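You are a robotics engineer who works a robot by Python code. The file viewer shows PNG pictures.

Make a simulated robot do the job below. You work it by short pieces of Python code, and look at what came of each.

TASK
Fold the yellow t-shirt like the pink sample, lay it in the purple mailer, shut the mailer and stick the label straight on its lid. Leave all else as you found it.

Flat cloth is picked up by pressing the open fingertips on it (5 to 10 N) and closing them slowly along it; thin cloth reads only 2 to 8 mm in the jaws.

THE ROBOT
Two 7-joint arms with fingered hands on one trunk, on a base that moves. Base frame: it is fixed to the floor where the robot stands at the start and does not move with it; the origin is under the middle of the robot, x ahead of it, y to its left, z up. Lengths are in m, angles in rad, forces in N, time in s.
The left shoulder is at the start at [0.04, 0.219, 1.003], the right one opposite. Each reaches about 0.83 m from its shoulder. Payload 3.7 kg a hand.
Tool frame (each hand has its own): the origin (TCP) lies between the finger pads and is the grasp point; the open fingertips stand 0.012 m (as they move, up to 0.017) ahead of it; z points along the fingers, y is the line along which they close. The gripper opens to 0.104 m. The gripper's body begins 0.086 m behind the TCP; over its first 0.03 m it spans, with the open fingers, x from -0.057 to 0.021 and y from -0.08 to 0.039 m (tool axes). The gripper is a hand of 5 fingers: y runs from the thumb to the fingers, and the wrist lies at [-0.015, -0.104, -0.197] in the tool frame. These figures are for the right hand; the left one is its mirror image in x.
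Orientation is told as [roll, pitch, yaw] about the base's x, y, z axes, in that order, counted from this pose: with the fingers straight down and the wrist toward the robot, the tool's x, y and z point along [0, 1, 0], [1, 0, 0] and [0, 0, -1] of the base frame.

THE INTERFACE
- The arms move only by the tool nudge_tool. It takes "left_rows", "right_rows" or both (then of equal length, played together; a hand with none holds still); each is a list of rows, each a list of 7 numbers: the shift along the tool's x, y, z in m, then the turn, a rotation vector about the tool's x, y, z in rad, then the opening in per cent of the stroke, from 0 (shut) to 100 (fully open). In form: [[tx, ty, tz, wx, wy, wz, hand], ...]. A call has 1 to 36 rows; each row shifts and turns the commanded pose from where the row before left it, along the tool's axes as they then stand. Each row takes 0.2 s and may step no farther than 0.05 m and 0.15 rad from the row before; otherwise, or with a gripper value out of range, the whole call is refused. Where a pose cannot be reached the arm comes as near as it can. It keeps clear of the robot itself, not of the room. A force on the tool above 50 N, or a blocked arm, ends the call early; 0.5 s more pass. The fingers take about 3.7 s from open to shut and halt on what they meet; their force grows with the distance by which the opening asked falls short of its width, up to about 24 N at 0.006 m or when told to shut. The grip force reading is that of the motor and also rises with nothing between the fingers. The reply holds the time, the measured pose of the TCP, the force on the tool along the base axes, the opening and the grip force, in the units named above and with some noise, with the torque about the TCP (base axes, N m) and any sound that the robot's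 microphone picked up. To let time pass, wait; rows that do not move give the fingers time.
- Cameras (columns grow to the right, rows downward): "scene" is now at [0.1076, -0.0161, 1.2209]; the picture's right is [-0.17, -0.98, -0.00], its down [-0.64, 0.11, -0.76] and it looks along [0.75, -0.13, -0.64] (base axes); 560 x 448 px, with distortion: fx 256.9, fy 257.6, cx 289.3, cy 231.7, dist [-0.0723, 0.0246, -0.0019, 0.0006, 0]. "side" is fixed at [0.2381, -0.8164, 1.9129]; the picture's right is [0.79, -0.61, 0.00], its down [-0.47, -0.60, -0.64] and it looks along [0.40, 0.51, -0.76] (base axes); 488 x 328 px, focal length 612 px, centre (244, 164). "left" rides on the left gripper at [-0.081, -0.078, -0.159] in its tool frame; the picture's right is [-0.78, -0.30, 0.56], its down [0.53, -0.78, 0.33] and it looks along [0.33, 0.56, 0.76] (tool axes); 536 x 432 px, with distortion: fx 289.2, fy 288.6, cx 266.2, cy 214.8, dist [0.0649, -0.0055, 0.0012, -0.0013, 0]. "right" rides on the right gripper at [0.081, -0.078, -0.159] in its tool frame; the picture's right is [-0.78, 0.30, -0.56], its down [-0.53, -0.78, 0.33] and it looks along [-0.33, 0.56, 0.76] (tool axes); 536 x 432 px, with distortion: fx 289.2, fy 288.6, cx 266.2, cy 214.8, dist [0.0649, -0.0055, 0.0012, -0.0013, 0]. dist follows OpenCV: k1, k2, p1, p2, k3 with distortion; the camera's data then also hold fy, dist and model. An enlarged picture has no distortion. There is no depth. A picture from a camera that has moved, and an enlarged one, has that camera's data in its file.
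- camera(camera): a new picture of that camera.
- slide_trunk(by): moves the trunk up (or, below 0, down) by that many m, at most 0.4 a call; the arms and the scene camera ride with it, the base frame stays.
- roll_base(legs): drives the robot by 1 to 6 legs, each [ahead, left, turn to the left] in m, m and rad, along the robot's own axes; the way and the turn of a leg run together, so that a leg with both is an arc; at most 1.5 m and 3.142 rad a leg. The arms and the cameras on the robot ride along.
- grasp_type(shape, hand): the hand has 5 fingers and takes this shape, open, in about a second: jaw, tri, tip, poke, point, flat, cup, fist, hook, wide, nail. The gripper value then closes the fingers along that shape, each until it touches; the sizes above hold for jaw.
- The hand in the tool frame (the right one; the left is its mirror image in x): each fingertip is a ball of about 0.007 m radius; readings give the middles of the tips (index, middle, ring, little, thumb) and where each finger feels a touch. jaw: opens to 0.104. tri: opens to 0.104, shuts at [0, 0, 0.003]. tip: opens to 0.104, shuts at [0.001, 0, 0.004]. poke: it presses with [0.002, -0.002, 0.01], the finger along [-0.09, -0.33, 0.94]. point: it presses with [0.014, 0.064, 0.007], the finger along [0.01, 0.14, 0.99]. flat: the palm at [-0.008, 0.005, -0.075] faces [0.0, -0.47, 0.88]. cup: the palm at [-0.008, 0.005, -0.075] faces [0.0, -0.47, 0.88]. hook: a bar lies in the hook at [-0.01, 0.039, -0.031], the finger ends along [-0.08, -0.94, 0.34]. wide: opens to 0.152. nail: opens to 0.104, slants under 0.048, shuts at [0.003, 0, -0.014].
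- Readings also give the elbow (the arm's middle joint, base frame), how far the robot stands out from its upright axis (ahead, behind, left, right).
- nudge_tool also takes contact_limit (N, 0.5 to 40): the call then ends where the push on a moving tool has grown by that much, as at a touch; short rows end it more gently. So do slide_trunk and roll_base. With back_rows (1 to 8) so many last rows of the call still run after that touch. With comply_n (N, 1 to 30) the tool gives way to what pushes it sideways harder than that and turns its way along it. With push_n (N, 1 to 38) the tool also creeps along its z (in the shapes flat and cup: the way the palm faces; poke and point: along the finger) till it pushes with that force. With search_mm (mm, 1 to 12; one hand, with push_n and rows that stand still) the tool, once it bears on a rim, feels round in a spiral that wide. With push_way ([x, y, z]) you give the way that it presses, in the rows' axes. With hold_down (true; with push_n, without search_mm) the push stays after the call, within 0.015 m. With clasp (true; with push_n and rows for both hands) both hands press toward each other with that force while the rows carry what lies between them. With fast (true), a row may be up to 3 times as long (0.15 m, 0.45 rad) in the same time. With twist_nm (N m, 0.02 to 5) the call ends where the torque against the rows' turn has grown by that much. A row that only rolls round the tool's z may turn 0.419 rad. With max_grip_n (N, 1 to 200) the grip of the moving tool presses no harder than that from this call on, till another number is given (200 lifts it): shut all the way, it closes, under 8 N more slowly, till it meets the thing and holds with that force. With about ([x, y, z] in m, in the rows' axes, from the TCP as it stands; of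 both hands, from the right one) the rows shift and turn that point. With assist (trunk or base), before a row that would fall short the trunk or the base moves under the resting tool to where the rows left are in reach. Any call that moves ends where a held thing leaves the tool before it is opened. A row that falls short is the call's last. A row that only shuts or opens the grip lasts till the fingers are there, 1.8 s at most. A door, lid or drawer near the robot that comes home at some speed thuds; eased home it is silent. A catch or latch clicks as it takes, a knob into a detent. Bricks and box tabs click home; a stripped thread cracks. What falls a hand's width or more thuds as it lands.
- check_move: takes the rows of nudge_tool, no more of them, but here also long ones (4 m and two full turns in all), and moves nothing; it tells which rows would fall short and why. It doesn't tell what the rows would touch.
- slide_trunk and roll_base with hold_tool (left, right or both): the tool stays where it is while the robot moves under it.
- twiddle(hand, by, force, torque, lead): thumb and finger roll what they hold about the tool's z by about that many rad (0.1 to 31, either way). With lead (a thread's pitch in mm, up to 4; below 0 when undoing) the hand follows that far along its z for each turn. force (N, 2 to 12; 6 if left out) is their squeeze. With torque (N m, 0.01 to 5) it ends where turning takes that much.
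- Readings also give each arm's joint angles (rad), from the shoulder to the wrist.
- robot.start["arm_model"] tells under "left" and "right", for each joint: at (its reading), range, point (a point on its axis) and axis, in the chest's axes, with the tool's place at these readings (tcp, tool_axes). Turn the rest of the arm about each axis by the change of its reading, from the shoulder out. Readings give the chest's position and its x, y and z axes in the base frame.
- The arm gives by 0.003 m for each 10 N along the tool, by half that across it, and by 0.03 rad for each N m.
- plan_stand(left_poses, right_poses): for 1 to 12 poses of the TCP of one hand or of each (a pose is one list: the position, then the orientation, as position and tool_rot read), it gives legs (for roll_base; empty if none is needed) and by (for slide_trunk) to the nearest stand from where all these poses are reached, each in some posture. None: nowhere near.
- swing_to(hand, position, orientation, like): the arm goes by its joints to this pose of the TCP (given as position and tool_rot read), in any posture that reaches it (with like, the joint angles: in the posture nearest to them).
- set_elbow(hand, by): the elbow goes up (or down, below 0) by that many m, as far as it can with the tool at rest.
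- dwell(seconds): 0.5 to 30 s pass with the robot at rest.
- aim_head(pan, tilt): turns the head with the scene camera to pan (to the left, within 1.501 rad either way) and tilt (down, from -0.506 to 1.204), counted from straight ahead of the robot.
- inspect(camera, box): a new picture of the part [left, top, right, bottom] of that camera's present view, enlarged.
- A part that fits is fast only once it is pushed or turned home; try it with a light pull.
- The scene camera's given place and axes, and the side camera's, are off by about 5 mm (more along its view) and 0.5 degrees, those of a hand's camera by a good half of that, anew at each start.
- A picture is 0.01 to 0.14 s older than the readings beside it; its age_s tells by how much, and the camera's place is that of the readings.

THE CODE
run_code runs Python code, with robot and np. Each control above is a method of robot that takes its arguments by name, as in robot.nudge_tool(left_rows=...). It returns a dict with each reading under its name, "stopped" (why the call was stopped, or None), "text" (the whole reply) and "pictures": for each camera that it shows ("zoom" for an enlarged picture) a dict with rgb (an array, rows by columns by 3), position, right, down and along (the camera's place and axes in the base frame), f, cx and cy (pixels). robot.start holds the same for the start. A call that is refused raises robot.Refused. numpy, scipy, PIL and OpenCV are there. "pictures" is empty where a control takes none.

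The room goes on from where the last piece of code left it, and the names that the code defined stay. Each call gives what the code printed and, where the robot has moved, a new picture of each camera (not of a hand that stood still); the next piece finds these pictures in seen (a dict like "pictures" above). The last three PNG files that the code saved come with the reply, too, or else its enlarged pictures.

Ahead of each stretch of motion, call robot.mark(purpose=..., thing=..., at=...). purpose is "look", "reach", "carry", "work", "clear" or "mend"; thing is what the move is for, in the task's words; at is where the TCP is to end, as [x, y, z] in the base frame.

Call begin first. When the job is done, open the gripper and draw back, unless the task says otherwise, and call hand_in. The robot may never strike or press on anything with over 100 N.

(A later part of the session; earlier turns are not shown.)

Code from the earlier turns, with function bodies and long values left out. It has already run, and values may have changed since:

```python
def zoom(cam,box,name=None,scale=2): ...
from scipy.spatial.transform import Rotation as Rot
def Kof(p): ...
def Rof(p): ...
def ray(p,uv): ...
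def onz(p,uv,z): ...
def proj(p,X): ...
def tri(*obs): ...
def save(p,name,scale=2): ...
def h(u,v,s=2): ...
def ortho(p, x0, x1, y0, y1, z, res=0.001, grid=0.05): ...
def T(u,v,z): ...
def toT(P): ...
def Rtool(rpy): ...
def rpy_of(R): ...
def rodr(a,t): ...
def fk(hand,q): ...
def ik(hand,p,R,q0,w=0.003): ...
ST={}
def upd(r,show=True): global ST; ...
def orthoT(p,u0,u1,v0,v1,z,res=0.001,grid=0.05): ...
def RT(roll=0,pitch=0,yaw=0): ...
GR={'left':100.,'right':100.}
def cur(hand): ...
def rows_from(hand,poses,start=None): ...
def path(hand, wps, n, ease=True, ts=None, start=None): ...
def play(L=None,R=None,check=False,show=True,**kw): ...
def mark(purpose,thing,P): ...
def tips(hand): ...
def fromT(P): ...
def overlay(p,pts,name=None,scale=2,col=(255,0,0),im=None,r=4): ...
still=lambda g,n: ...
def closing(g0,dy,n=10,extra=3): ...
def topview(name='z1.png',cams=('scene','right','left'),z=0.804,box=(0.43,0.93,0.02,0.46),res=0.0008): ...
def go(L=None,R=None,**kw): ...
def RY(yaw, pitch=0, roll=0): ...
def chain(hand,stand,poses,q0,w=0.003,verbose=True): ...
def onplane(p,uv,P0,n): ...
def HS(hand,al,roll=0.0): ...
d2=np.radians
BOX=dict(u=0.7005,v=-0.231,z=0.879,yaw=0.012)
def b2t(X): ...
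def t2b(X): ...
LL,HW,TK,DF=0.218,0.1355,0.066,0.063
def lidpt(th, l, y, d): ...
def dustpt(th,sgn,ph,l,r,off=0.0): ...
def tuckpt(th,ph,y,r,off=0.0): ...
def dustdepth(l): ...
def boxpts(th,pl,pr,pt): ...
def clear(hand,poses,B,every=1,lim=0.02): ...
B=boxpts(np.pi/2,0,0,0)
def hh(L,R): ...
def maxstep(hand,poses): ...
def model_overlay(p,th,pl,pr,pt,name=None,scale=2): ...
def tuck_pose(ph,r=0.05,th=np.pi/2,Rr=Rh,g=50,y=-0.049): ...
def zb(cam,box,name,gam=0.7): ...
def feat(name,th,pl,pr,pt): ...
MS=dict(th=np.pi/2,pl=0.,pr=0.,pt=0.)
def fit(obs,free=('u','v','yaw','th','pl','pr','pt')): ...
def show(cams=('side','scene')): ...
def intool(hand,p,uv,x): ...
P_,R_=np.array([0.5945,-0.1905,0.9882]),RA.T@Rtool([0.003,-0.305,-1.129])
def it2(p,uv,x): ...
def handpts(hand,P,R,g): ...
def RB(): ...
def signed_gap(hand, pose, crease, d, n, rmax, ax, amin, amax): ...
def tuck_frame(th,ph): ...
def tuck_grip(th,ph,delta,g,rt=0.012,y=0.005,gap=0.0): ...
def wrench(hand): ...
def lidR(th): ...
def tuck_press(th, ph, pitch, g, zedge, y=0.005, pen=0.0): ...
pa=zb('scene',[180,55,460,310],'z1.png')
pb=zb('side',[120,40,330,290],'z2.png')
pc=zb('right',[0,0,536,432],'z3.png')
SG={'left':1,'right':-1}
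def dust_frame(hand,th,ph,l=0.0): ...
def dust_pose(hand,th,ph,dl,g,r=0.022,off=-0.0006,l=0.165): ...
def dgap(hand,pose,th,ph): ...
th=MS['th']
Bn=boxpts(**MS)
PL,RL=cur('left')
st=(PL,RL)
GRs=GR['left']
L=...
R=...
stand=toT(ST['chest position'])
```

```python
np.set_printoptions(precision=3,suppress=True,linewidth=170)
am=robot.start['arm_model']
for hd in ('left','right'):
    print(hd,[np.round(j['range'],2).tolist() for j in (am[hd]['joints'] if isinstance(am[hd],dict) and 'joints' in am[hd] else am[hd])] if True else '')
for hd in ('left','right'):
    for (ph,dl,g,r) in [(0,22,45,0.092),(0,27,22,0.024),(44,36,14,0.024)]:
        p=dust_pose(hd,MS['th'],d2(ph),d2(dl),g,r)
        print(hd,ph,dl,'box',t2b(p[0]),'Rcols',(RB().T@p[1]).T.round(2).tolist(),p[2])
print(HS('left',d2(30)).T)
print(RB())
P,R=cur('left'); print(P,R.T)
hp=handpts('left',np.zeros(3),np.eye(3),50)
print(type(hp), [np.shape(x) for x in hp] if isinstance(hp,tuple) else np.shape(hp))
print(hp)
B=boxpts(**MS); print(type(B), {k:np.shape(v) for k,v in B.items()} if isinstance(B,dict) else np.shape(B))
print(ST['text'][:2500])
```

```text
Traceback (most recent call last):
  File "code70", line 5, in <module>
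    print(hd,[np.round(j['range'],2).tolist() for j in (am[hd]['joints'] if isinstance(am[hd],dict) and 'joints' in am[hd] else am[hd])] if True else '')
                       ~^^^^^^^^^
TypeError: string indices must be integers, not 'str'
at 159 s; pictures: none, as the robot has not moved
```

```python
print(am['left'])
print(am['right']['range'] if 'range' in am['right'] else am['right'])
for hd in ('left','right'):
    for (ph,dl,g,r) in [(0,22,45,0.092),(0,27,22,0.024),(44,36,14,0.024)]:
        p=dust_pose(hd,MS['th'],d2(ph),d2(dl),g,r)
        print(hd,ph,dl,'box',t2b(p[0]),'Rcols',(RB().T@p[1]).T.round(2).tolist(),p[2])
print(HS('left',d2(30)).T)
print(RB())
P,R=cur('left'); print(P,R.T)
hp=handpts('left',np.zeros(3),np.eye(3),50)
print(type(hp), [np.shape(x) for x in hp] if isinstance(hp,tuple) else np.shape(hp))
print(hp)
B=boxpts(**MS); print(type(B), {k:np.shape(v) for k,v in B.items()} if isinstance(B,dict) else np.shape(B))
print(ST['text'][:2500])
```

```text
,
       [ 0.009,  0.045, -0.036],
       [ 0.009,  0.044, -0.04 ],
       [ 0.009,  0.042, -0.043],
       [ 0.009,  0.041, -0.047],
       [ 0.009,  0.039, -0.051],
       [ 0.009,  0.038, -0.054],
       [ 0.009,  0.036, -0.058],
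       [ 0.009,  0.034, -0.061],
       [ 0.008,  0.033, -0.065],
       [ 0.008,  0.031, -0.069],
       [ 0.008,  0.03 , -0.072],
       [ 0.008,  0.028, -0.076],
       [ 0.028,  0.033,  0.   ],
       [ 0.028,  0.035, -0.003],
       [ 0.028,  0.036, -0.006],
       [ 0.028,  0.038, -0.01 ],
       [ 0.028,  0.04 , -0.013],
       [ 0.028,  0.042, -0.016],
       [ 0.028,  0.042, -0.016],
       [ 0.028,  0.042, -0.019],
       [ 0.028,  0.043, -0.022],
       [ 0.028,  0.043, -0.026],
       [ 0.028,  0.044, -0.029],
       [ 0.028,  0.044, -0.032],
       [ 0.028,  0.045, -0.035],
       [ 0.028,  0.045, -0.038],
       [ 0.028,  0.045, -0.038],
       [ 0.028,  0.044, -0.042],
       [ 0.028,  0.042, -0.045],
       [ 0.028,  0.041, -0.049],
       [ 0.028,  0.039, -0.052],
       [ 0.028,  0.038, -0.055],
       [ 0.028,  0.036, -0.059],
       [ 0.028,  0.034, -0.062],
       [ 0.028,  0.033, -0.066],
       [ 0.028,  0.031, -0.069],
       [ 0.028,  0.03 , -0.073],
       [ 0.028,  0.028, -0.076],
       [ 0.042,  0.033, -0.012],
       [ 0.042,  0.035, -0.015],
       [ 0.042,  0.036, -0.018],
       [ 0.043,  0.038, -0.022],
       [ 0.043,  0.04 , -0.025],
       [ 0.043,  0.042, -0.028],
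       [ 0.043,  0.042, -0.028],
       [ 0.043,  0.042, -0.031],
       [ 0.043,  0.043, -0.033],
       [ 0.044,  0.043, -0.036],
       [ 0.044,  0.044, -0.038],
       [ 0.044,  0.044, -0.041],
       [ 0.044,  0.045, -0.043],
       [ 0.044,  0.045, -0.046],
       [ 0.044,  0.045, -0.046],
       [ 0.045,  0.044, -0.048],
       [ 0.045,  0.042, -0.051],
       [ 0.045,  0.041, -0.054],
       [ 0.045,  0.039, -0.057],
       [ 0.046,  0.038, -0.059],
       [ 0.046,  0.036, -0.062],
       [ 0.046,  0.034, -0.065],
       [ 0.046,  0.033, -0.068],
       [ 0.047,  0.031, -0.07 ],
       [ 0.047,  0.03 , -0.073],
       [ 0.047,  0.028, -0.076],
       [ 0.   , -0.034,  0.003],
       [ 0.   , -0.035, -0.001],
       [ 0.   , -0.037, -0.006],
       [ 0.   , -0.038, -0.01 ],
       [ 0.   , -0.039, -0.015],
       [ 0.   , -0.04 , -0.019],
       [ 0.   , -0.04 , -0.019],
       [ 0.   , -0.041, -0.024],
       [ 0.   , -0.042, -0.03 ],
       [ 0.   , -0.043, -0.035],
       [ 0.   , -0.044, -0.041],
       [ 0.   , -0.045, -0.046],
       [ 0.   , -0.045, -0.046],
       [ 0.   , -0.042, -0.053],
       [ 0.   , -0.039, -0.06 ],
       [ 0.   , -0.036, -0.066],
       [ 0.   , -0.033, -0.073],
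       [ 0.   , -0.03 , -0.08 ],
       [-0.005,  0.016, -0.092],
       [-0.005,  0.005, -0.1  ],
       [-0.005, -0.006, -0.108],
       [-0.005, -0.017, -0.116],
       [-0.005, -0.028, -0.124],
       [-0.005, -0.039, -0.132],
       [-0.005, -0.05 , -0.14 ],
       [ 0.018,  0.016, -0.092],
       [ 0.018,  0.005, -0.1  ],
       [ 0.018, -0.006, -0.108],
       [ 0.018, -0.017, -0.116],
       [ 0.018, -0.028, -0.124],
       [ 0.018, -0.039, -0.132],
       [ 0.018, -0.05 , -0.14 ],
       [ 0.041,  0.016, -0.092],
       [ 0.041,  0.005, -0.1  ],
       [ 0.041, -0.006, -0.108],
       [ 0.041, -0.017, -0.116],
       [ 0.041, -0.028, -0.124],
       [ 0.041, -0.039, -0.132],
       [ 0.041, -0.05 , -0.14 ],
       [ 0.015, -0.07 , -0.153],
       [ 0.015, -0.104, -0.197],
       [-0.081, -0.078, -0.159]]), array([0.007, 0.007, 0.007, 0.007, 0.007, 0.007, 0.007, 0.008, 0.008, 0.008, 0.008, 0.008, 0.008, 0.009, 0.009, 0.009, 0.009, 0.009, 0.009, 0.009, 0.009, 0.009, 0.01 ,
       0.01 , 0.01 , 0.01 , 0.007, 0.007, 0.007, 0.007, 0.007, 0.007, 0.007, 0.008, 0.008, 0.008, 0.008, 0.008, 0.008, 0.009, 0.009, 0.009, 0.009, 0.009, 0.009, 0.009,
       0.009, 0.009, 0.01 , 0.01 , 0.01 , 0.01 , 0.007, 0.007, 0.007, 0.007, 0.007, 0.007, 0.007, 0.008, 0.008, 0.008, 0.008, 0.008, 0.008, 0.009, 0.009, 0.009, 0.009,
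       0.009, 0.009, 0.009, 0.009, 0.009, 0.01 , 0.01 , 0.01 , 0.01 , 0.007, 0.007, 0.007, 0.007, 0.007, 0.007, 0.007, 0.008, 0.008, 0.008, 0.008, 0.008, 0.008, 0.009,
       0.009, 0.009, 0.009, 0.009, 0.009, 0.009, 0.009, 0.009, 0.01 , 0.01 , 0.01 , 0.01 , 0.007, 0.007, 0.008, 0.008, 0.009, 0.009, 0.009, 0.01 , 0.01 , 0.011, 0.011,
       0.012, 0.013, 0.014, 0.015, 0.016, 0.017, 0.018, 0.017, 0.018, 0.019, 0.021, 0.022, 0.023, 0.024, 0.017, 0.018, 0.019, 0.021, 0.022, 0.023, 0.024, 0.017, 0.018,
       0.019, 0.021, 0.022, 0.023, 0.024, 0.04 , 0.06 , 0.025]), ['index tip', 'index tip', 'index tip', 'index tip', 'index tip', 'index tip', 'index mid', 'index mid', 'index mid', 'index mid', 'index mid', 'index mid', 'index mid', 'index mid', 'index base', 'index base', 'index base', 'index base', 'index base', 'index base', 'index base', 'index base', 'index base', 'index base', 'index base', 'index base', 'middle tip', 'middle tip', 'middle tip', 'middle tip', 'middle tip', 'middle tip', 'middle mid', 'middle mid', 'middle mid', 'middle mid', 'middle mid', 'middle mid', 'middle mid', 'middle mid', 'middle base', 'middle base', 'middle base', 'middle base', 'middle base', 'middle base', 'middle base', 'middle base', 'middle base', 'middle base', 'middle base', 'middle base', 'ring tip', 'ring tip', 'ring tip', 'ring tip', 'ring tip', 'ring tip', 'ring mid', 'ring mid', 'ring mid', 'ring mid', 'ring mid', 'ring mid', 'ring mid', 'ring mid', 'ring base', 'ring base', 'ring base', 'ring base', 'ring base', 'ring base', 'ring base', 'ring base', 'ring base', 'ring base', 'ring base', 'ring base', 'little tip', 'little tip', 'little tip', 'little tip', 'little tip', 'little tip', 'little mid', 'little mid', 'little mid', 'little mid', 'little mid', 'little mid', 'little mid',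 'little mid', 'little base', 'little base', 'little base', 'little base', 'little base', 'little base', 'little base', 'little base', 'little base', 'little base', 'little base', 'little base', 'thumb tip', 'thumb tip', 'thumb tip', 'thumb tip', 'thumb tip', 'thumb tip', 'thumb mid', 'thumb mid', 'thumb mid', 'thumb mid', 'thumb mid', 'thumb mid', 'thumb base', 'thumb base', 'thumb base', 'thumb base', 'thumb base', 'thumb base', 'palm', 'palm', 'palm', 'palm', 'palm', 'palm', 'palm', 'palm', 'palm', 'palm', 'palm', 'palm', 'palm', 'palm', 'palm', 'palm', 'palm', 'palm', 'palm', 'palm', 'palm', 'collar', 'wrist', 'camera'])
<class 'dict'> {'lid': (6643, 3), 'Lflap': (1224, 3), 'Rflap': (1224, 3), 'tuck': (2047, 3), 'walls': (12350, 3)}
clock: 158.9
left_position: [0.608, 0.0119, 0.8503]
left_tool_rot: [-0.005, 0.003, -1.468]
left_wrist_force: [2.0, 0.8, 3.7]
left_wrist_torque: [-0.02, 0.03, 0.08]
left_gripper_width: 0.0099
left_grasp_force: 17.8
left_shape: jaw
left_fingertips: [[-0.0086, 0.0096, 0.0026], [0.0107, 0.01, 0.0034], [0.0273, 0.0094, 0.0003], [0.0423, 0.0105, -0.0113], [-0.0023, -0.009, 0.0009]]
left_touch: [[-0.008, 0.0066, 0.003], [0.0114, 0.004, 0.0023], [0.0266, 0.0025, 0.0007], -, [-0.0003, -0.004, 0.001]]
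left_joint angles: [1.827, 0.668, -2.152, 1.494, -0.649, 0.878, 1.862]
left_elbow: [0.3681, 0.2409, 1.1573]
right_position: [0.6528, -0.1407, 1.0814]
right_tool_rot: [0.007, -1.248, 0.19]
right_wrist_force: [0.0, 0.8, 0.0]
right_wrist_torque: [0.02, 0.01, -0.12]
right_gripper_width: 0.0792
right_grasp_force: 0.1
right_shape: jaw
right_fingertips: [[0.0062, 0.0466, 0.0046], [-0.0106, 0.0469, 0.0037], [-0.028, 0.0484, 0.0011], [-0.042, 0.0447, -0.0142], [0.0001, -0.0491, 0.0032]]
right_joint angles: [1.522, 0.419, -1.735, 2.217, -0.454, -1.81, 1.621]
right_elbow: [0.5349, -0.474, 1.0842]
right joints allow a turn about the tool's z of: [1.396, -2.094]
trunk travel left (down, up): [-0.339, 0.132]
robot x, y, heading: [0.1489, -0.2055, 0.165]
stands out: [0.56, 0.38, 0.48, 0.39]
chest position: [0.1491, -0.2044, 1.1014]
chest axes: [[0.9857, 0.1687, -0.0024], [-0.1687, 0.9857, -0.0006], [0.0022, 0.001, 1.0]]
head pan, tilt: [0.099, 0.85]
at 159 s; pictures: none, as the robot has not moved
```

```python
for hd in ('left','right'):
    a=am[hd]
    print({k:(v if k in('range',) else '...') for k,v in a.items()} if 'range' in a else {k:(v['range'] if isinstance(v,dict) and 'range' in v else '..') for k,v in a.items()})
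for hd in ('left','right'):
    for (ph,dl,g,r) in [(0,22,45,0.092),(0,27,22,0.024),(44,36,14,0.024)]:
        p=dust_pose(hd,MS['th'],d2(ph),d2(dl),g,r)
        print(hd,ph,dl,'box',t2b(p[0]),'Rcols',(RB().T@p[1]).T.round(2).tolist(),p[2])
print(HS('left',d2(30)).T)
F=B['Lflap']; Fb=np.array([t2b(p) for p in F])
for z0 in np.arange(0,0.225,0.01):
    m=(Fb[:,2]>=z0)&(Fb[:,2]<z0+0.01)
    if m.any(): print(round(z0,3), round(Fb[m,1].max()-0.1355,3),end=' | ')
print()
r=chain('left',None,[],ST['left_joint angles']) if False else None
print(fk('left',np.array(ST['left_joint angles'])))
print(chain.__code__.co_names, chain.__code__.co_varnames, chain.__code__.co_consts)
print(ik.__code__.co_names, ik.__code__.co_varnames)
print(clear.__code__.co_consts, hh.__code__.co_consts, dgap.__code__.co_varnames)
```

```text
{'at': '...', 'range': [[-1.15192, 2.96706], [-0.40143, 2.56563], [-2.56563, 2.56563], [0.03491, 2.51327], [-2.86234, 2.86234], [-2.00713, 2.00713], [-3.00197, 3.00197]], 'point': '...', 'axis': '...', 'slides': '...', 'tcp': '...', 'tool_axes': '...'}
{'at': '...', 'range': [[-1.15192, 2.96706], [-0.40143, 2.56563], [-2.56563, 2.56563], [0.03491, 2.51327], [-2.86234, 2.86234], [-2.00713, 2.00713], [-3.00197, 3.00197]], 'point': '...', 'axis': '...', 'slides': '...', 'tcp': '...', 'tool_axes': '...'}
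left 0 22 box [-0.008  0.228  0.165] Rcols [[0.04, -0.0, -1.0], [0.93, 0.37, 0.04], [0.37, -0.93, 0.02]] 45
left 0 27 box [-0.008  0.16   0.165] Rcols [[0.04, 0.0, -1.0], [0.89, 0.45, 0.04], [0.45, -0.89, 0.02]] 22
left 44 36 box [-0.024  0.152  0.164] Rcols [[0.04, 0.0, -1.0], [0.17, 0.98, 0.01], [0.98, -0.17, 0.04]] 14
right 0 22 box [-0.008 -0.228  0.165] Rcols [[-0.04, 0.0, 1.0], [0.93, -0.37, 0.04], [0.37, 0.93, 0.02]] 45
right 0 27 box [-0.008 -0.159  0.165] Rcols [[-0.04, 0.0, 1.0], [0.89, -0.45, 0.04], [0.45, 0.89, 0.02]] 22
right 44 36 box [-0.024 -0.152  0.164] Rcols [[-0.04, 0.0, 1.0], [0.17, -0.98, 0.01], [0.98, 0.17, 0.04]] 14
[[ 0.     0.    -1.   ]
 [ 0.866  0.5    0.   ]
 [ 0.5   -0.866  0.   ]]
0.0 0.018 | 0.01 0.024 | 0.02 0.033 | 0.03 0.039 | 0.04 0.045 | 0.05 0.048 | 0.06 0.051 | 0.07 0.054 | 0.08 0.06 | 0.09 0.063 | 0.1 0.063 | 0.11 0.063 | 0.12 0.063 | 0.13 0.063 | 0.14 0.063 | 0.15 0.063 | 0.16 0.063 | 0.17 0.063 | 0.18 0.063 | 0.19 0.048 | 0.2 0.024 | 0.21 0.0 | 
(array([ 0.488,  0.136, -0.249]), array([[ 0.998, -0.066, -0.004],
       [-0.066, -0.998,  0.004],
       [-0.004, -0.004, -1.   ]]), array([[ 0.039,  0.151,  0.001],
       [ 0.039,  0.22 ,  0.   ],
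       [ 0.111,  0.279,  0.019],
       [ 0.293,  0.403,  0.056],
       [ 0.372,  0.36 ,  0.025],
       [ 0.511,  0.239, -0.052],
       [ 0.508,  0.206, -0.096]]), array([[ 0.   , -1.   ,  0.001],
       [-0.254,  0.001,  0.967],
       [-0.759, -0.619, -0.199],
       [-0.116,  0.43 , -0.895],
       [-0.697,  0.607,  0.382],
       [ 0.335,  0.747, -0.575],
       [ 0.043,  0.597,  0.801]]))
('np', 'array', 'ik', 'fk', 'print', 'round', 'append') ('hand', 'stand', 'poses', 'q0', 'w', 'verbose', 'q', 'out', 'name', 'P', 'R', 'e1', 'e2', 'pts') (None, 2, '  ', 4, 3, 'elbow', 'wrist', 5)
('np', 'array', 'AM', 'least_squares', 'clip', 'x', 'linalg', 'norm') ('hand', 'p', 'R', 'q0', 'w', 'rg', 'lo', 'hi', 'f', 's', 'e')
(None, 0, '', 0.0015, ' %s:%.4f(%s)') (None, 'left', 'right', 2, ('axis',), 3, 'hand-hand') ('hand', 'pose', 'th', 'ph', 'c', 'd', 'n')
at 159 s; pictures: none, as the robot has not moved
```

```python
from scipy.spatial.transform import Rotation as Rot
print(list(ST.keys()))
AZ=Rot.from_rotvec([0,0,0.175]).as_matrix()
def chest(du=0,dz=0,dv=0):
    c=np.array(ST['chest position'])+AZ@np.array([du,dv,dz]); X=np.array(ST['chest axes']).T
    return c,X
def tochest(P,R,st=(0,0,0)):
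    c,X=chest(*st); return X.T@(AZ@P-c), X.T@AZ@R
RG=np.array(am['left']['range'])
def chain2(hand,poses,q0,st=(0,0,0),v=True):
    q=np.array(q0,float); out=[]; errs=[]
    for nm,P,R in poses:
        p,Rr=tochest(P,R,st); res=ik(hand,p,Rr,q)
        q=res[0]; out.append(q); errs.append(max(res[1],res[2]*0.1))
        if v:
            c,X=chest(*st); el=AZ.T@(c+X@fk(hand,q)[2][3])
            print('  %-8s'%nm,q.round(2),'err %.4f %.3f'%(res[1],res[2]),'elbow',el.round(2))
    return np.array(out),max(errs)
SG={'left':1,'right':-1}
def HB(hand,al,tilt=0):
    # box-frame handshake, then tilt down about the tool's y
    R=HS(hand,d2(al)); y=R[:,1]
    Rt=Rot.from_rotvec(y*d2(tilt)*1.0).as_matrix()@R
    if (Rt[2,2]>0)==(tilt>0) and tilt!=0: Rt=Rot.from_rotvec(-y*d2(tilt)).as_matrix()@R
    return RB()@Rt
def at_tip(hand,R,g,Pc,which=0):
    w=0.104*g/100
    t=np.array([[-SG[hand]*0.006,0.0072+w/2,0.004],[SG[hand]*0.011,0.0072+w/2,0.004]])[which]
    return Pc-R@t
def seq(hand):
    th=MS['th']; s=SG[hand]; S=[]
    for nm,(ph,dl,g,r) in [('appr',(0,22,45,0.092)),('grip',(0,27,22,0.024)),('c15',(15,32,14,0.024)),('c30',(30,36,14,0.024)),('c44',(44,36,14,0.024))]:
        p=dust_pose(hand,th,d2(ph),d2(dl),g,r); S.append((nm,p[0],p[1]))
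    for nm,t,ph,al,tl in [('p60',87.5,60,65,0),('p97',87.5,97,45,5),('l75',75,97,25,15),('l55',55,97,5,28),('l40',40,97,-5,35),('l24',24,97,-10,40)]:
        R=HB(hand,al,tl); Pc=dustpt(d2(t),s,d2(ph),0.165,0.048,0.0085)
        S.append((nm,at_tip(hand,R,80,Pc),R))
    return S
print(t2b(dustpt(MS['th'],1,d2(90),0.165,0.048,0.0085)), t2b(dustpt(MS['th'],-1,d2(90),0.165,0.048,0.0085)))
print(ik('left',*tochest(*cur('left')),np.array(ST['left_joint angles'])))
for hd in('left','right'):
    print(hd,'from present'); chain2(hd,seq(hd),ST[hd+'_joint angles'])
```

```text
['stopped', 'text', 'clock', 'left_position', 'left_tool_rot', 'left_wrist_force', 'left_wrist_torque', 'left_gripper_width', 'left_grasp_force', 'left_shape', 'left_fingertips', 'left_touch', 'left_joint angles', 'left_elbow', 'right_position', 'right_tool_rot', 'right_wrist_force', 'right_wrist_torque', 'right_gripper_width', 'right_grasp_force', 'right_shape', 'right_fingertips', 'right_joint angles', 'right_elbow', "right joints allow a turn about the tool's z of", 'trunk travel left (down, up)', 'robot x, y, heading', 'stands out', 'chest position', 'chest axes', 'head pan, tilt', 'pictures']
[-0.055  0.144  0.163] [-0.055 -0.144  0.163]
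(array([ 1.824,  0.664, -2.15 ,  1.488, -0.648,  0.878,  1.859]), np.float64(5.049122499957307e-07), np.float64(3.2507252201799315e-06))
left from present
  appr     [ 1.9   1.08 -2.28  1.75  1.85  0.48  1.37] err 0.0002 0.002 elbow [0.31 0.26 1.14]
  grip     [ 1.97  0.87 -2.39  1.88  2.4   0.73  0.96] err 0.0000 0.001 elbow [0.36 0.22 1.17]
  c15      [ 1.69  0.86 -2.01  2.04  2.83  1.15  0.4 ] err 0.0004 0.005 elbow [0.37 0.22 1.12]
  c30      [ 1.27  0.68 -1.5   2.03  2.83  1.6   0.01] err 0.0001 0.001 elbow [0.4  0.18 1.03]
  c44      [ 1.26  0.5  -1.49  1.92  2.81  1.91 -0.03] err 0.0000 0.000 elbow [0.43 0.12 1.01]
  p60      [ 1.24  0.62 -1.51  2.17  2.83  1.78 -0.05] err 0.0000 0.000 elbow [0.41 0.16 1.01]
  p97      [ 0.59  0.58 -0.77  2.31  2.83  1.24 -0.66] err 0.0033 0.042 elbow [0.32 0.15 0.88]
  l75      [ 2.21  0.95 -2.54  2.38  2.83  0.84  0.41] err 0.0019 0.025 elbow [0.32 0.24 1.2 ]
  l55      [ 2.22  1.21 -2.54  2.3   2.83  0.23  0.03] err 0.0052 0.053 elbow [0.26 0.28 1.16]
  l40      [ 2.17  1.23 -2.54  2.24  2.83  0.02 -0.17] err 0.0065 0.061 elbow [0.26 0.29 1.15]
  l24      [ 1.9   1.29 -2.28  2.23  1.42 -0.18  1.08] err 0.0006 0.006 elbow [0.25 0.29 1.12]
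right from present
  appr     [ 0.57  0.31  0.23  1.61  1.26 -0.98  0.77] err 0.0001 0.001 elbow [ 0.33 -0.55  0.86]
  grip     [ 0.52  0.13  0.16  1.78  0.93 -0.91  0.95] err 0.0000 0.000 elbow [ 0.32 -0.49  0.84]
  c15      [ 0.43 -0.21  0.21  1.99  0.32 -0.86  1.08] err 0.0000 0.000 elbow [ 0.3  -0.39  0.83]
  c30      [ 0.36 -0.37  0.05  2.03 -0.38 -0.71  1.49] err 0.0001 0.001 elbow [ 0.27 -0.33  0.83]
  c44      [ 0.35 -0.37 -0.13  1.96 -1.   -0.8   2.  ] err 0.0000 0.001 elbow [ 0.27 -0.33  0.83]
  p60      [ 0.25 -0.17 -0.23  2.2  -0.56 -0.94  1.81] err 0.0000 0.000 elbow [ 0.24 -0.39  0.8 ]
  p97      [ 0.3   0.14 -0.19  2.3   0.04 -1.06  1.69] err 0.0000 0.000 elbow [ 0.26 -0.49  0.81]
  l75      [ 0.3   0.48 -0.03  2.32  0.74 -1.1   1.46] err 0.0000 0.000 elbow [ 0.25 -0.59  0.84]
  l55      [ 0.26  0.65  0.08  2.22  1.26 -1.21  1.  ] err 0.0000 0.000 elbow [ 0.23 -0.64  0.86]
  l40      [ 0.22  0.69  0.08  2.15  1.4  -1.27  0.74] err 0.0000 0.000 elbow [ 0.22 -0.65  0.87]
  l24      [ 0.15  0.7   0.05  2.11  1.41 -1.27  0.56] err 0.0000 0.000 elbow [ 0.2  -0.65  0.87]
at 159 s; pictures: none, as the robot has not moved
```

```python
def longrows(hand,poses,start=None):
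    return rows_from(hand,poses,start)
SR=seq('right'); SL=seq('left')
preR=(b2t(np.array([-0.075,-0.25,0.175])),HB('right',30,0),45)
posesR=[preR]+[(P,R,45) for nm,P,R in SR]
rows=rows_from('right',posesR)
r=robot.check_move(right_rows=rows); print(r['text'][:900])
def fkT(hand,q,st=(0,0,0)):
    c,X=chest(*st); p,R,pts,ax=fk(hand,q)
    return AZ.T@(c+X@p), AZ.T@X@R, (AZ.T@(c[:,None]+X@pts.T)).T
PL,RL=cur('left')
liftL=(PL+np.array([-0.02,0.03,0.085]),RL,45)
qa=ik('left',*tochest(liftL[0],liftL[1]),np.array(ST['left_joint angles']))[0]
preL=(b2t(np.array([-0.05,0.265,0.165])),HB('left',22,0),45)
for like in ([0.57,0.31,0.23,1.61,1.26,-0.98,0.77],[0.9,0.6,-0.6,1.7,0.6,-0.8,1.7]):
    qb=ik('left',*tochest(preL[0],preL[1]),np.array(like))[0]
    print('qa',qa.round(2),'qb',qb.round(2))
    ps=[]
    for t in np.linspace(0,1,11):
        P,R,pts=fkT('left',qa+(qb-qa)*t); ps.append((P,R,45)); print('   ',t2b(P).round(3),'z',R[:,2].round(2),'elbow',pts[3].round(2),'wrist',pts[5].round(2))
    clear('left',ps,B,lim=0.04)
```

```text
every row is in reach
right fingertips at the last pose, as now bent (base frame): [[0.618, -0.279, 0.902], [0.622, -0.29, 0.889], [0.627, -0.302, 0.878], [0.632, -0.322, 0.877], [0.531, -0.319, 0.898]]
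qa [ 2.02  0.78 -2.14  1.59 -0.64  1.03  1.94] qb [ 0.4   0.33  0.32  1.88  1.18 -1.05  0.96]
    [-0.143  0.179  0.056] z [-0.  0. -1.] elbow [0.37 0.2  1.19] wrist [0.6  0.04 1.13]
    [-0.14   0.066  0.102] z [ 0.07 -0.35 -0.93] elbow [0.39 0.19 1.17] wrist [ 0.6  -0.01  1.13]
    [-0.139 -0.013  0.172] z [ 0.1  -0.65 -0.75] elbow [0.41 0.18 1.13] wrist [ 0.59 -0.05  1.13]
    [-0.129 -0.05   0.248] z [ 0.15 -0.85 -0.51] elbow [0.42 0.17 1.1 ] wrist [ 0.58 -0.07  1.14]
    [-0.106 -0.047  0.312] z [ 0.22 -0.93 -0.28] elbow [0.42 0.16 1.06] wrist [ 0.58 -0.08  1.15]
    [-0.071 -0.013  0.35 ] z [ 0.31 -0.94 -0.11] elbow [0.42 0.15 1.02] wrist [ 0.57 -0.07  1.15]
    [-0.034  0.039  0.355] z [ 0.4  -0.92 -0.03] elbow [0.4  0.14 0.97] wrist [ 0.57 -0.04  1.15]
    [-0.007  0.1    0.329] z [ 0.46 -0.89 -0.  ] elbow [0.39 0.13 0.94] wrist [0.56 0.   1.13]
    [0.002 0.159 0.281] z [ 0.47 -0.88 -0.01] elbow [0.36 0.12 0.9 ] wrist [0.55 0.05 1.11]
    [-0.012  0.215  0.223] z [ 0.44 -0.9  -0.01] elbow [0.33 0.11 0.86] wrist [0.53 0.11 1.07]
    [-0.05   0.265  0.165] z [ 0.4  -0.92  0.  ] elbow [0.29 0.1  0.84] wrist [0.5  0.16 1.03]
left 1  tuck:0.0186(palm)
left 2  tuck:0.0104(palm)
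left 3  tuck:0.0215(wrist)
left 4  tuck:0.0275(wrist)
left 5  tuck:0.0375(wrist)
left 6  tuck:0.0398(collar)
left 8  tuck:0.0333(thumb tip)
left 9  Lflap:0.0339(thumb tip)
qa [ 2.02  0.78 -2.14  1.59 -0.64  1.03  1.94] qb [ 0.32  0.79 -0.01  1.88  1.37 -0.57  1.16]
    [-0.143  0.179  0.056] z [-0.  0. -1.] elbow [0.37 0.2  1.19] wrist [0.6  0.04 1.13]
    [-0.147  0.091  0.087] z [-0.01 -0.34 -0.94] elbow [0.38 0.2  1.16] wrist [0.6  0.01 1.12]
    [-0.144  0.032  0.137] z [-0.   -0.62 -0.78] elbow [0.39 0.2  1.13] wrist [ 0.6  -0.01  1.11]
    [-0.13   0.007  0.191] z [ 0.03 -0.82 -0.58] elbow [0.39 0.2  1.09] wrist [ 0.59 -0.01  1.1 ]
    [-0.104  0.012  0.235] z [ 0.1  -0.92 -0.37] elbow [0.39 0.2  1.05] wrist [ 0.58 -0.01  1.09]
    [-0.072  0.041  0.261] z [ 0.19 -0.96 -0.2 ] elbow [0.37 0.2  1.02] wrist [0.58 0.   1.08]
    [-0.042  0.084  0.265] z [ 0.29 -0.95 -0.09] elbow [0.36 0.2  0.99] wrist [0.57 0.02 1.07]
    [-0.022  0.133  0.25 ] z [ 0.37 -0.93 -0.03] elbow [0.34 0.21 0.96] wrist [0.56 0.05 1.06]
    [-0.015  0.182  0.223] z [ 0.41 -0.91 -0.01] elbow [0.31 0.21 0.93] wrist [0.54 0.08 1.05]
    [-0.025  0.227  0.192] z [ 0.42 -0.91 -0.01] elbow [0.28 0.21 0.91] wrist [0.52 0.12 1.04]
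    [-0.05   0.265  0.165] z [ 0.4  -0.92 -0.  ] elbow [0.24 0.22 0.89] wrist [0.5  0.16 1.03]
left 1  tuck:0.0391(palm)
left 2  tuck:0.0183(palm)
left 3  tuck:-0.0002(little mid)
left 4  tuck:-0.0096(palm)
left 5  tuck:0.0089(palm)
left 6  lid:0.0384(little tip) tuck:-0.0080(thumb tip)
left 7  lid:0.0310(thumb tip) Lflap:0.0321(ring tip) tuck:-0.0077(thumb tip)
left 8  lid:0.0379(thumb tip) Lflap:0.0243(little tip) tuck:0.0318(thumb tip)
left 9  Lflap:0.0315(middle tip)
at 159 s; pictures: scene, side
```

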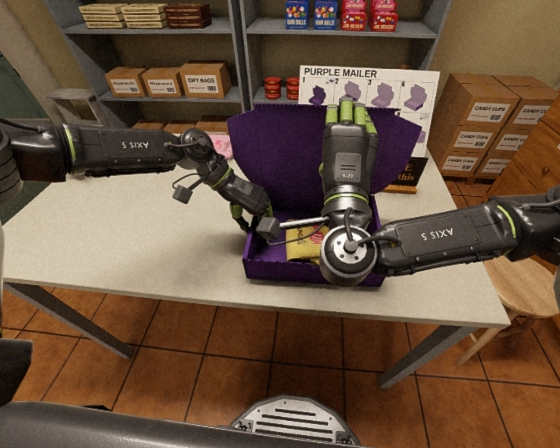

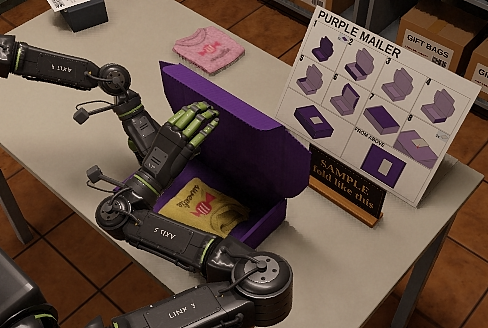

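```python
def slerpR(R0,R1,t): return Rot.from_rotvec(Rot.from_matrix(R1@R0.T).as_rotvec()*t).as_matrix()@R0
PL,RL=cur('left')
def tryL(mids,tag):
    poses=[(PL,RL,45),(PL+np.array([0,0,0.06]),RL,45)]+mids+[(P,R,45) for nm,P,R in SL]
    r=robot.check_move(left_rows=rows_from('left',poses)); print(tag,len(poses),r['text'][:700].split('\nleft fingertips')[0]); return r
r=tryL([],'direct')
print([k for k in r.keys()])
Rm=slerpR(RL,SL[0][2],0.6)
r=tryL([(b2t(np.array([-0.09,0.25,0.12])),Rm,45)],'mid')
```

```text
direct 13 every row is in reach
['stopped', 'text', 'every row is in reach', 'left fingertips at the last pose, as now bent (base frame)', 'pictures']
mid 14 every row is in reach
at 159 s; pictures: scene, side
```

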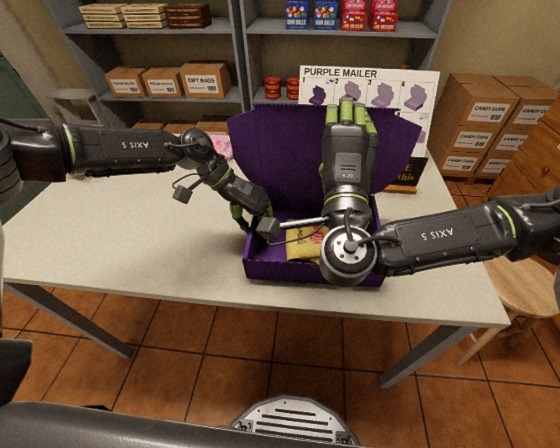

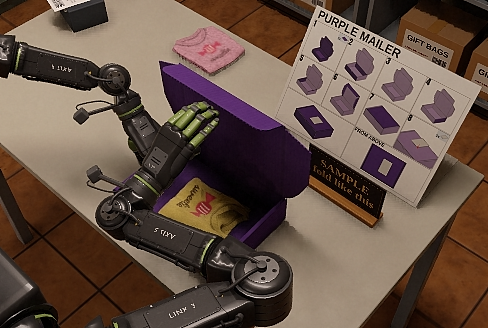

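```python
PL,RL=cur('left'); PR,RR=cur('right')
aL=dust_pose('left',MS['th'],0,d2(22),45,0.095); aR=dust_pose('right',MS['th'],0,d2(22),45,0.095)
n=32
Lw=[(PL+np.array([0,0.0,0.05]),slerpR(RL,aL[1],0.08),45),(b2t(np.array([-0.095,0.235,0.115])),slerpR(RL,aL[1],0.6),45),(b2t(np.array([-0.03,0.25,0.158])),slerpR(RL,aL[1],0.95),45),aL]
Rw=[(b2t(np.array([-0.12,-0.13,0.185])),slerpR(RR,aR[1],0.4),60),(b2t(np.array([-0.085,-0.235,0.172])),slerpR(RR,aR[1],0.78),45),(b2t(np.array([-0.03,-0.25,0.166])),slerpR(RR,aR[1],0.96),45),aR]
L=[(PL,RL,28),(PL,RL,42),(PL,RL,45),(PL,RL,45)]+path('left',Lw,n,ts=[0.27,0.58,0.8,1.0],start=(PL,RL,45)) if 'start' in path.__code__.co_varnames else None
R_=path('right',Rw,n+4,ts=[0.33,0.58,0.78,1.0])
print(maxstep('left',L),maxstep('right',R_),len(L),len(R_))
clear('left',L,B,every=2,lim=0.015); clear('right',R_,B,every=2,lim=0.015); hh(L,R_)
for i in range(0,36,3): print(i,t2b(L[i][0]),L[i][2],t2b(R_[i][0]),round(R_[i][2]))
```

```text
Traceback (most recent call last):
  File "code76", line 7, in <module>
    L=[(PL,RL,28),(PL,RL,42),(PL,RL,45),(PL,RL,45)]+path('left',Lw,n,ts=[0.27,0.58,0.8,1.0],start=(PL,RL,45)) if 'start' in path.__code__.co_varnames else None
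                                                    ~~~~^^^^^^^^^^^^^^^^^^^^^^^^^^^^^^^^^^^^^^^^^^^^^^^^^^^^^
  File "code12", line 18, in path
    p,R=cur(hand) if start is None else start
    ^^^
ValueError: too many values to unpack (expected 2)
at 159 s; pictures: none, as the robot has not moved
```

```python
from scipy.interpolate import CubicSpline, PchipInterpolator
from scipy.spatial.transform import RotationSpline
def spl(start,wps,n,ts=None,ease=0.5):
    K=[start]+list(wps)
    t=np.array([0]+list(ts)) if ts is not None else np.linspace(0,1,len(K))
    Pi=PchipInterpolator(t,np.array([k[0] for k in K])); Gi=PchipInterpolator(t,np.array([k[2] for k in K],float))
    R0=K[0][1]; rv=np.array([Rot.from_matrix(k[1]@R0.T).as_rotvec() for k in K]); Ri=PchipInterpolator(t,rv)
    s=np.arange(1,n+1)/n; s=(1-ease)*s+ease*(0.5-0.5*np.cos(np.pi*s))
    return [(Pi(x),Rot.from_rotvec(Ri(x)).as_matrix()@R0,float(np.clip(Gi(x),0,100))) for x in s]
def now(hand): 
    P,R=cur(hand); return (P,R,GR[hand])
L=[(PL,RL,28),(PL,RL,42),(PL,RL,45)]+spl((PL,RL,45),Lw,27,ts=[0.25,0.58,0.8,1.0])
R_=spl(now('right'),Rw,30,ts=[0.33,0.58,0.78,1.0])
print(maxstep('left',L),maxstep('right',R_),len(L),len(R_))
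clear('left',L,B,every=2,lim=0.015); clear('right',R_,B,every=2,lim=0.015); hh(L,R_)
for i in range(0,30,3): print(i,t2b(L[i][0]),round(L[i][2]),t2b(R_[i][0]),round(R_[i][2]))
```

```text
(np.float64(0.023), np.float64(0.215)) (np.float64(0.023), np.float64(0.122)) 30 30
left 0  walls:0.0015(index tip)
left 2  walls:0.0102(index tip)
left 4  walls:0.0103(index tip)
left 6  walls:0.0106(index tip)
left 8  walls:0.0114(index tip)
right 0  tuck:0.0135(middle tip)
right 2  tuck:0.0148(middle tip)
hand-hand (np.float64(0.149), 'palm', 'thumb tip')
0 [-0.124  0.149 -0.029] 28 [-0.112 -0.016  0.201] 77
3 [-0.124  0.149 -0.025] 45 [-0.115 -0.04   0.198] 73
6 [-0.124  0.149 -0.011] 45 [-0.118 -0.073  0.193] 68
9 [-0.124  0.149  0.012] 45 [-0.12  -0.115  0.187] 62
12 [-0.121  0.162  0.044] 45 [-0.115 -0.17   0.18 ] 54
15 [-0.108  0.209  0.087] 45 [-0.092 -0.227  0.174] 46
18 [-0.087  0.239  0.124] 45 [-0.06  -0.244  0.169] 45
21 [-0.042  0.249  0.153] 45 [-0.029 -0.25   0.166] 45
24 [-0.02   0.247  0.161] 45 [-0.016 -0.246  0.165] 45
27 [-0.01   0.238  0.164] 45 [-0.009 -0.237  0.165] 45
at 159 s; pictures: none, as the robot has not moved
```

```python
def retime(start,dense,n,ease=0.35,wd=0.035,wr=0.13):
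    K=[start]+dense
    c=[0]
    for a,b in zip(K[:-1],K[1:]):
        d=np.linalg.norm(b[0]-a[0])/wd; an=np.linalg.norm(Rot.from_matrix(b[1]@a[1].T).as_rotvec())/wr
        c.append(c[-1]+np.hypot(d,an)+1e-6)
    c=np.array(c)/c[-1]
    s=np.arange(1,n+1)/n; s=(1-ease)*s+ease*(0.5-0.5*np.cos(np.pi*s))
    out=[]
    for x in s:
        i=min(np.searchsorted(c,x),len(K)-1); i=max(i,1); f=(x-c[i-1])/(c[i]-c[i-1]); a,b=K[i-1],K[i]
        out.append((a[0]+(b[0]-a[0])*f,slerpR(a[1],b[1],f),a[2]+(b[2]-a[2])*f))
    return out
def flow(start,wps,n,ts=None,**kw): return retime(start,spl(start,wps,200,ts,ease=0),n,**kw)
L=[(PL,RL,28),(PL,RL,42),(PL,RL,45)]+flow((PL,RL,45),Lw,24,ts=[0.25,0.58,0.8,1.0])
R_=flow(now('right'),Rw,27,ts=[0.33,0.58,0.78,1.0])
print(maxstep('left',L),maxstep('right',R_),len(L),len(R_))
clear('left',L,B,every=1,lim=0.009); clear('right',R_,B,every=1,lim=0.012); hh(L,R_)
if max(maxstep('left',L)[1],maxstep('right',R_)[1])<0.149:
    mark('reach','side flaps of the purple mailer',aR[0])
    r=go(L,R_,max_grip_n=200)
    for hd in('left','right'): print(hd,ST[hd+'_joint angles'],toT(np.array(ST[hd+'_elbow'])),t2b(cur(hd)[0]))
    a=zb('scene',[150,55,490,310],'a.png'); b=zb('side',[120,40,330,290],'b.png')
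```

```text
(np.float64(0.018), np.float64(0.126)) (np.float64(0.015), np.float64(0.078)) 27 27
left 0  walls:0.0015(index tip)
left 1  walls:0.0087(index tip)
hand-hand (np.float64(0.15), 'palm', 'thumb tip')
t=165.4 stopped=None
 left T=[ 0.713 -0.01   1.043] rot=[-1.588 -0.044  0.585] F=[0.4, 0.2, -0.2] w=0.0452 g=0.1
 right T=[ 0.726 -0.471  1.044] rot=[ 1.583 -0.04  -0.183] F=[0.5, 0.4, -0.2] w=0.0465 g=0.1
  | left joints allow a turn about the tool's z of: [0.0, 0.0] | right joints allow a turn about the tool's z of: [0.175, -1.745]
left [1.079, 1.157, -1.203, 1.761, 1.97, 0.11, 0.941] [0.282 0.273 1.04 ] [-0.01   0.23   0.164]
right [1.018, 1.11, -1.072, 1.609, 0.005, 0.14, 2.878] [ 0.284 -0.724  1.028] [-0.008 -0.231  0.165]
at 165 s; pictures: scene, right, left, side, a.png, b.png
```

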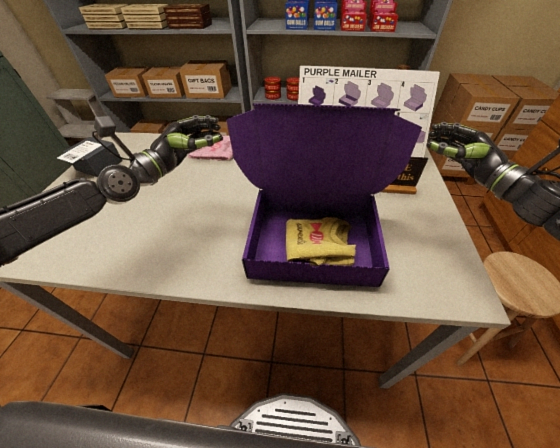

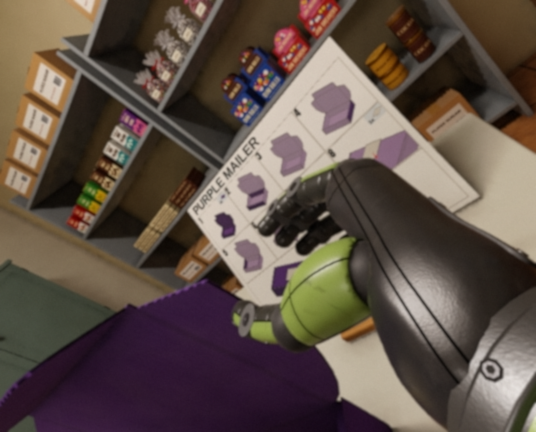

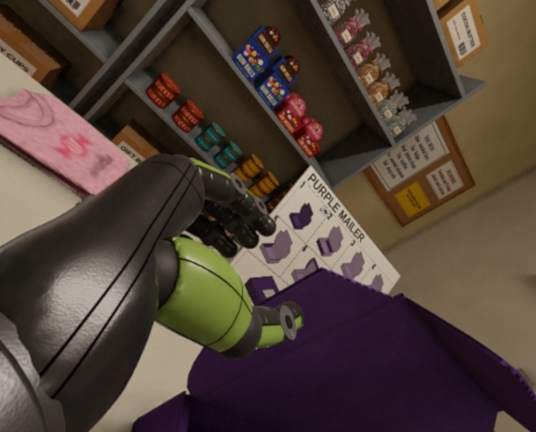

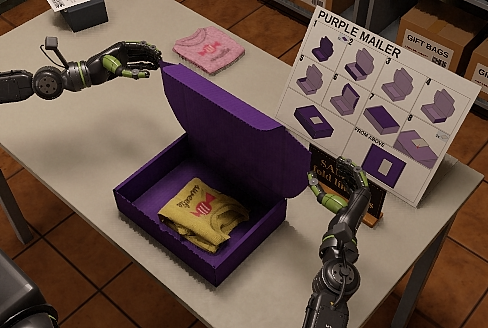

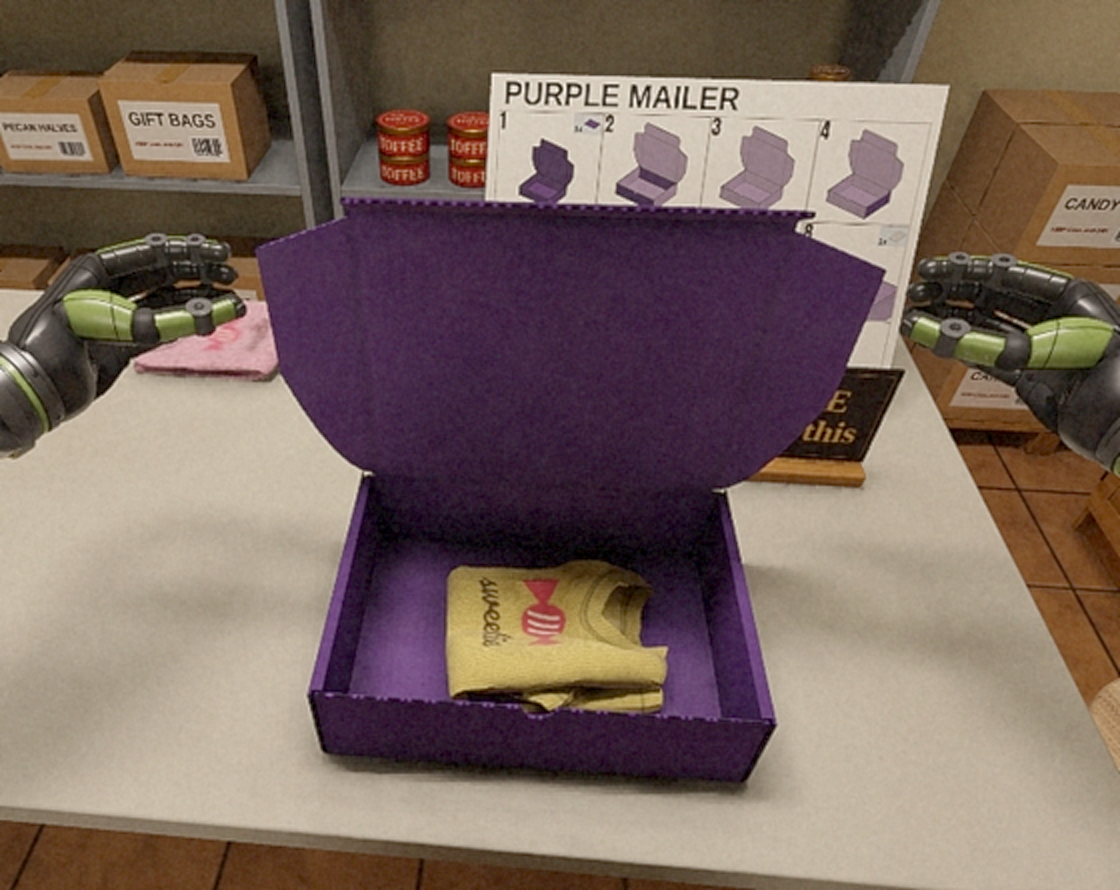

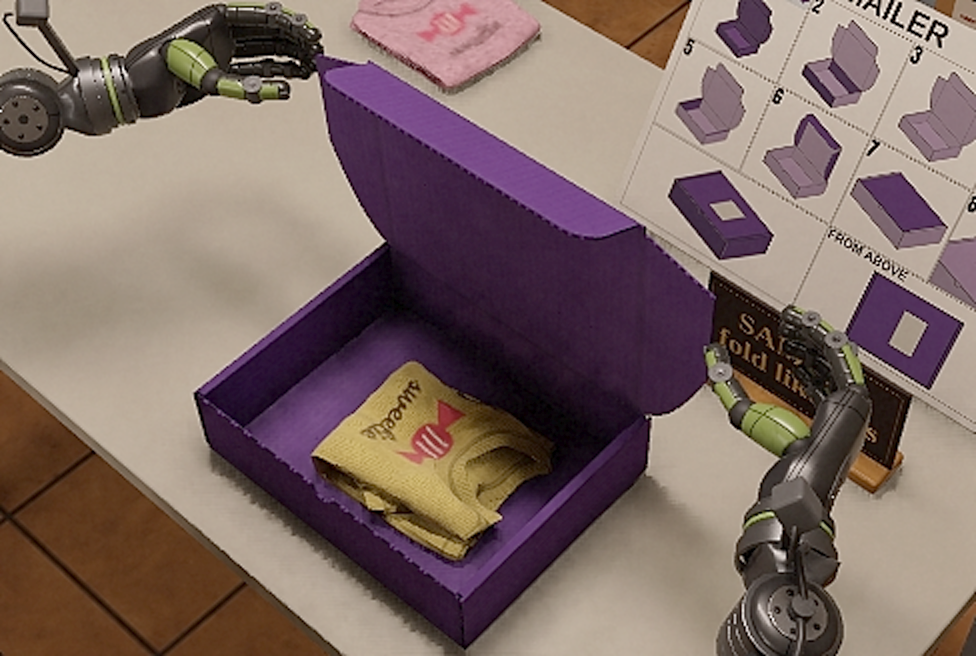

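```python
from scipy.optimize import least_squares
def ik_el(hand,P,R,q0,zel):
    p,Rr=tochest(P,R); c,X=chest()
    def f(q):
        pp,RR_,pts,ax=fk(hand,q)
        return np.r_[(pp-p),0.2*Rot.from_matrix(RR_@Rr.T).as_rotvec(),0.3*((c+X@pts[3])[2]-zel),0.002*(q-q0)]
    s=least_squares(f,np.clip(q0,RG[:,0]+0.021,RG[:,1]-0.021),bounds=(RG[:,0]+0.02,RG[:,1]-0.02)); e=f(s.x)
    return s.x,np.linalg.norm(e[:3]),np.linalg.norm(e[3:6])/0.2
for hd in('left','right'):
    q=np.array(ST[hd+'_joint angles']); P,R=cur(hd)
    for z in np.arange(1.03,0.85,-0.02):
        q,e1,e2=ik_el(hd,P,R,q,z); print(hd,round(z,2),q.round(2),round(e1,4),round(e2,3))
# high-elbow right arm at the grip pose, then lowered
q=np.array(ST['right_joint angles'])
for nm,P,R in SR[:5]:
    q,e1,e2=ik_el('right',P,R,q,1.02); print(nm,q.round(2),round(e1,4),round(e2,3))
q=np.array(ST['left_joint angles'])
for nm,P,R in SL[:5]:
    q,e1,e2=ik_el('left',P,R,q,1.02); print('L',nm,q.round(2),round(e1,4),round(e2,3))
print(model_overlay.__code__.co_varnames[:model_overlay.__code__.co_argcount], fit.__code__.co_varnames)
```

```text
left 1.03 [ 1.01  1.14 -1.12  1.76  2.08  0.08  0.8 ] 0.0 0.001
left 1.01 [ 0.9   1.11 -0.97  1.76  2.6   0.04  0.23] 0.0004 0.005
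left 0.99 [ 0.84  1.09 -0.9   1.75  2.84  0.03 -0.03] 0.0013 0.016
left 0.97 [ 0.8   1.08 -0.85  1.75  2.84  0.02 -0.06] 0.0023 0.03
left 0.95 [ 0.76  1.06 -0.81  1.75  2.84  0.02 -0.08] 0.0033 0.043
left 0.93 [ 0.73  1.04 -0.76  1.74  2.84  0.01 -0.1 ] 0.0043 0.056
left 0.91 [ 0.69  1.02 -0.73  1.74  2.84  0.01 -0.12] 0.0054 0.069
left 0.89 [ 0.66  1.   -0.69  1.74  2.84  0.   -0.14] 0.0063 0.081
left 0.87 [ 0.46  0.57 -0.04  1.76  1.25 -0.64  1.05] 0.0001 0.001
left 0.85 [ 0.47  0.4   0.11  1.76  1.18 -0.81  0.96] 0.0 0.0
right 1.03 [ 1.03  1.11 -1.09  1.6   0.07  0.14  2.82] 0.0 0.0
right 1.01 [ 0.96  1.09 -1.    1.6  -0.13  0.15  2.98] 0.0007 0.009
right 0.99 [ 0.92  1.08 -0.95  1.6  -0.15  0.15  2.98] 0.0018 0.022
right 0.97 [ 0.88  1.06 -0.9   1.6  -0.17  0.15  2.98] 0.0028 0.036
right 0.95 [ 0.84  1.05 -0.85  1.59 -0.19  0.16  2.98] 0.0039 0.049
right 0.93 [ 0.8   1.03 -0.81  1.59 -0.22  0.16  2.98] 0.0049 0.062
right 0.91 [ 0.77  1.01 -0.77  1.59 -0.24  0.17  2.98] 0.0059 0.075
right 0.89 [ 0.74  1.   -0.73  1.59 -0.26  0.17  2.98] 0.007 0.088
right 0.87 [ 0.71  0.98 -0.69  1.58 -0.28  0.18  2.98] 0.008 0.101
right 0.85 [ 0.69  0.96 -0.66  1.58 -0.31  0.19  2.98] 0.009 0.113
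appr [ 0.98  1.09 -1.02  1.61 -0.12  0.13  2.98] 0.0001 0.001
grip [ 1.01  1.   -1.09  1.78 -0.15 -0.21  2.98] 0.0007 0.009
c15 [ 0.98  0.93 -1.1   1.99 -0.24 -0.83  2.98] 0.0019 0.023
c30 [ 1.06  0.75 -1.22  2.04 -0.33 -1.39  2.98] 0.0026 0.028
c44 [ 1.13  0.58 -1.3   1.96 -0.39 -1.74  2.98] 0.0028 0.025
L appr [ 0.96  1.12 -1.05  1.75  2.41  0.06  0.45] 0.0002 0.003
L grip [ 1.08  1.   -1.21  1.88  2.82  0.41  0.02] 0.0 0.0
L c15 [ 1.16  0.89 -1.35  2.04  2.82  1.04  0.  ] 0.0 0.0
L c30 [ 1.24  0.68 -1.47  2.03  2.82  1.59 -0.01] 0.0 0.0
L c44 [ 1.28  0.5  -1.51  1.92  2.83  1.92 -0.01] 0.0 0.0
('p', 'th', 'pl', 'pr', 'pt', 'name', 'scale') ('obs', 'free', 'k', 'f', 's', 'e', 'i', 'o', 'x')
at 165 s; pictures: none, as the robot has not moved
```

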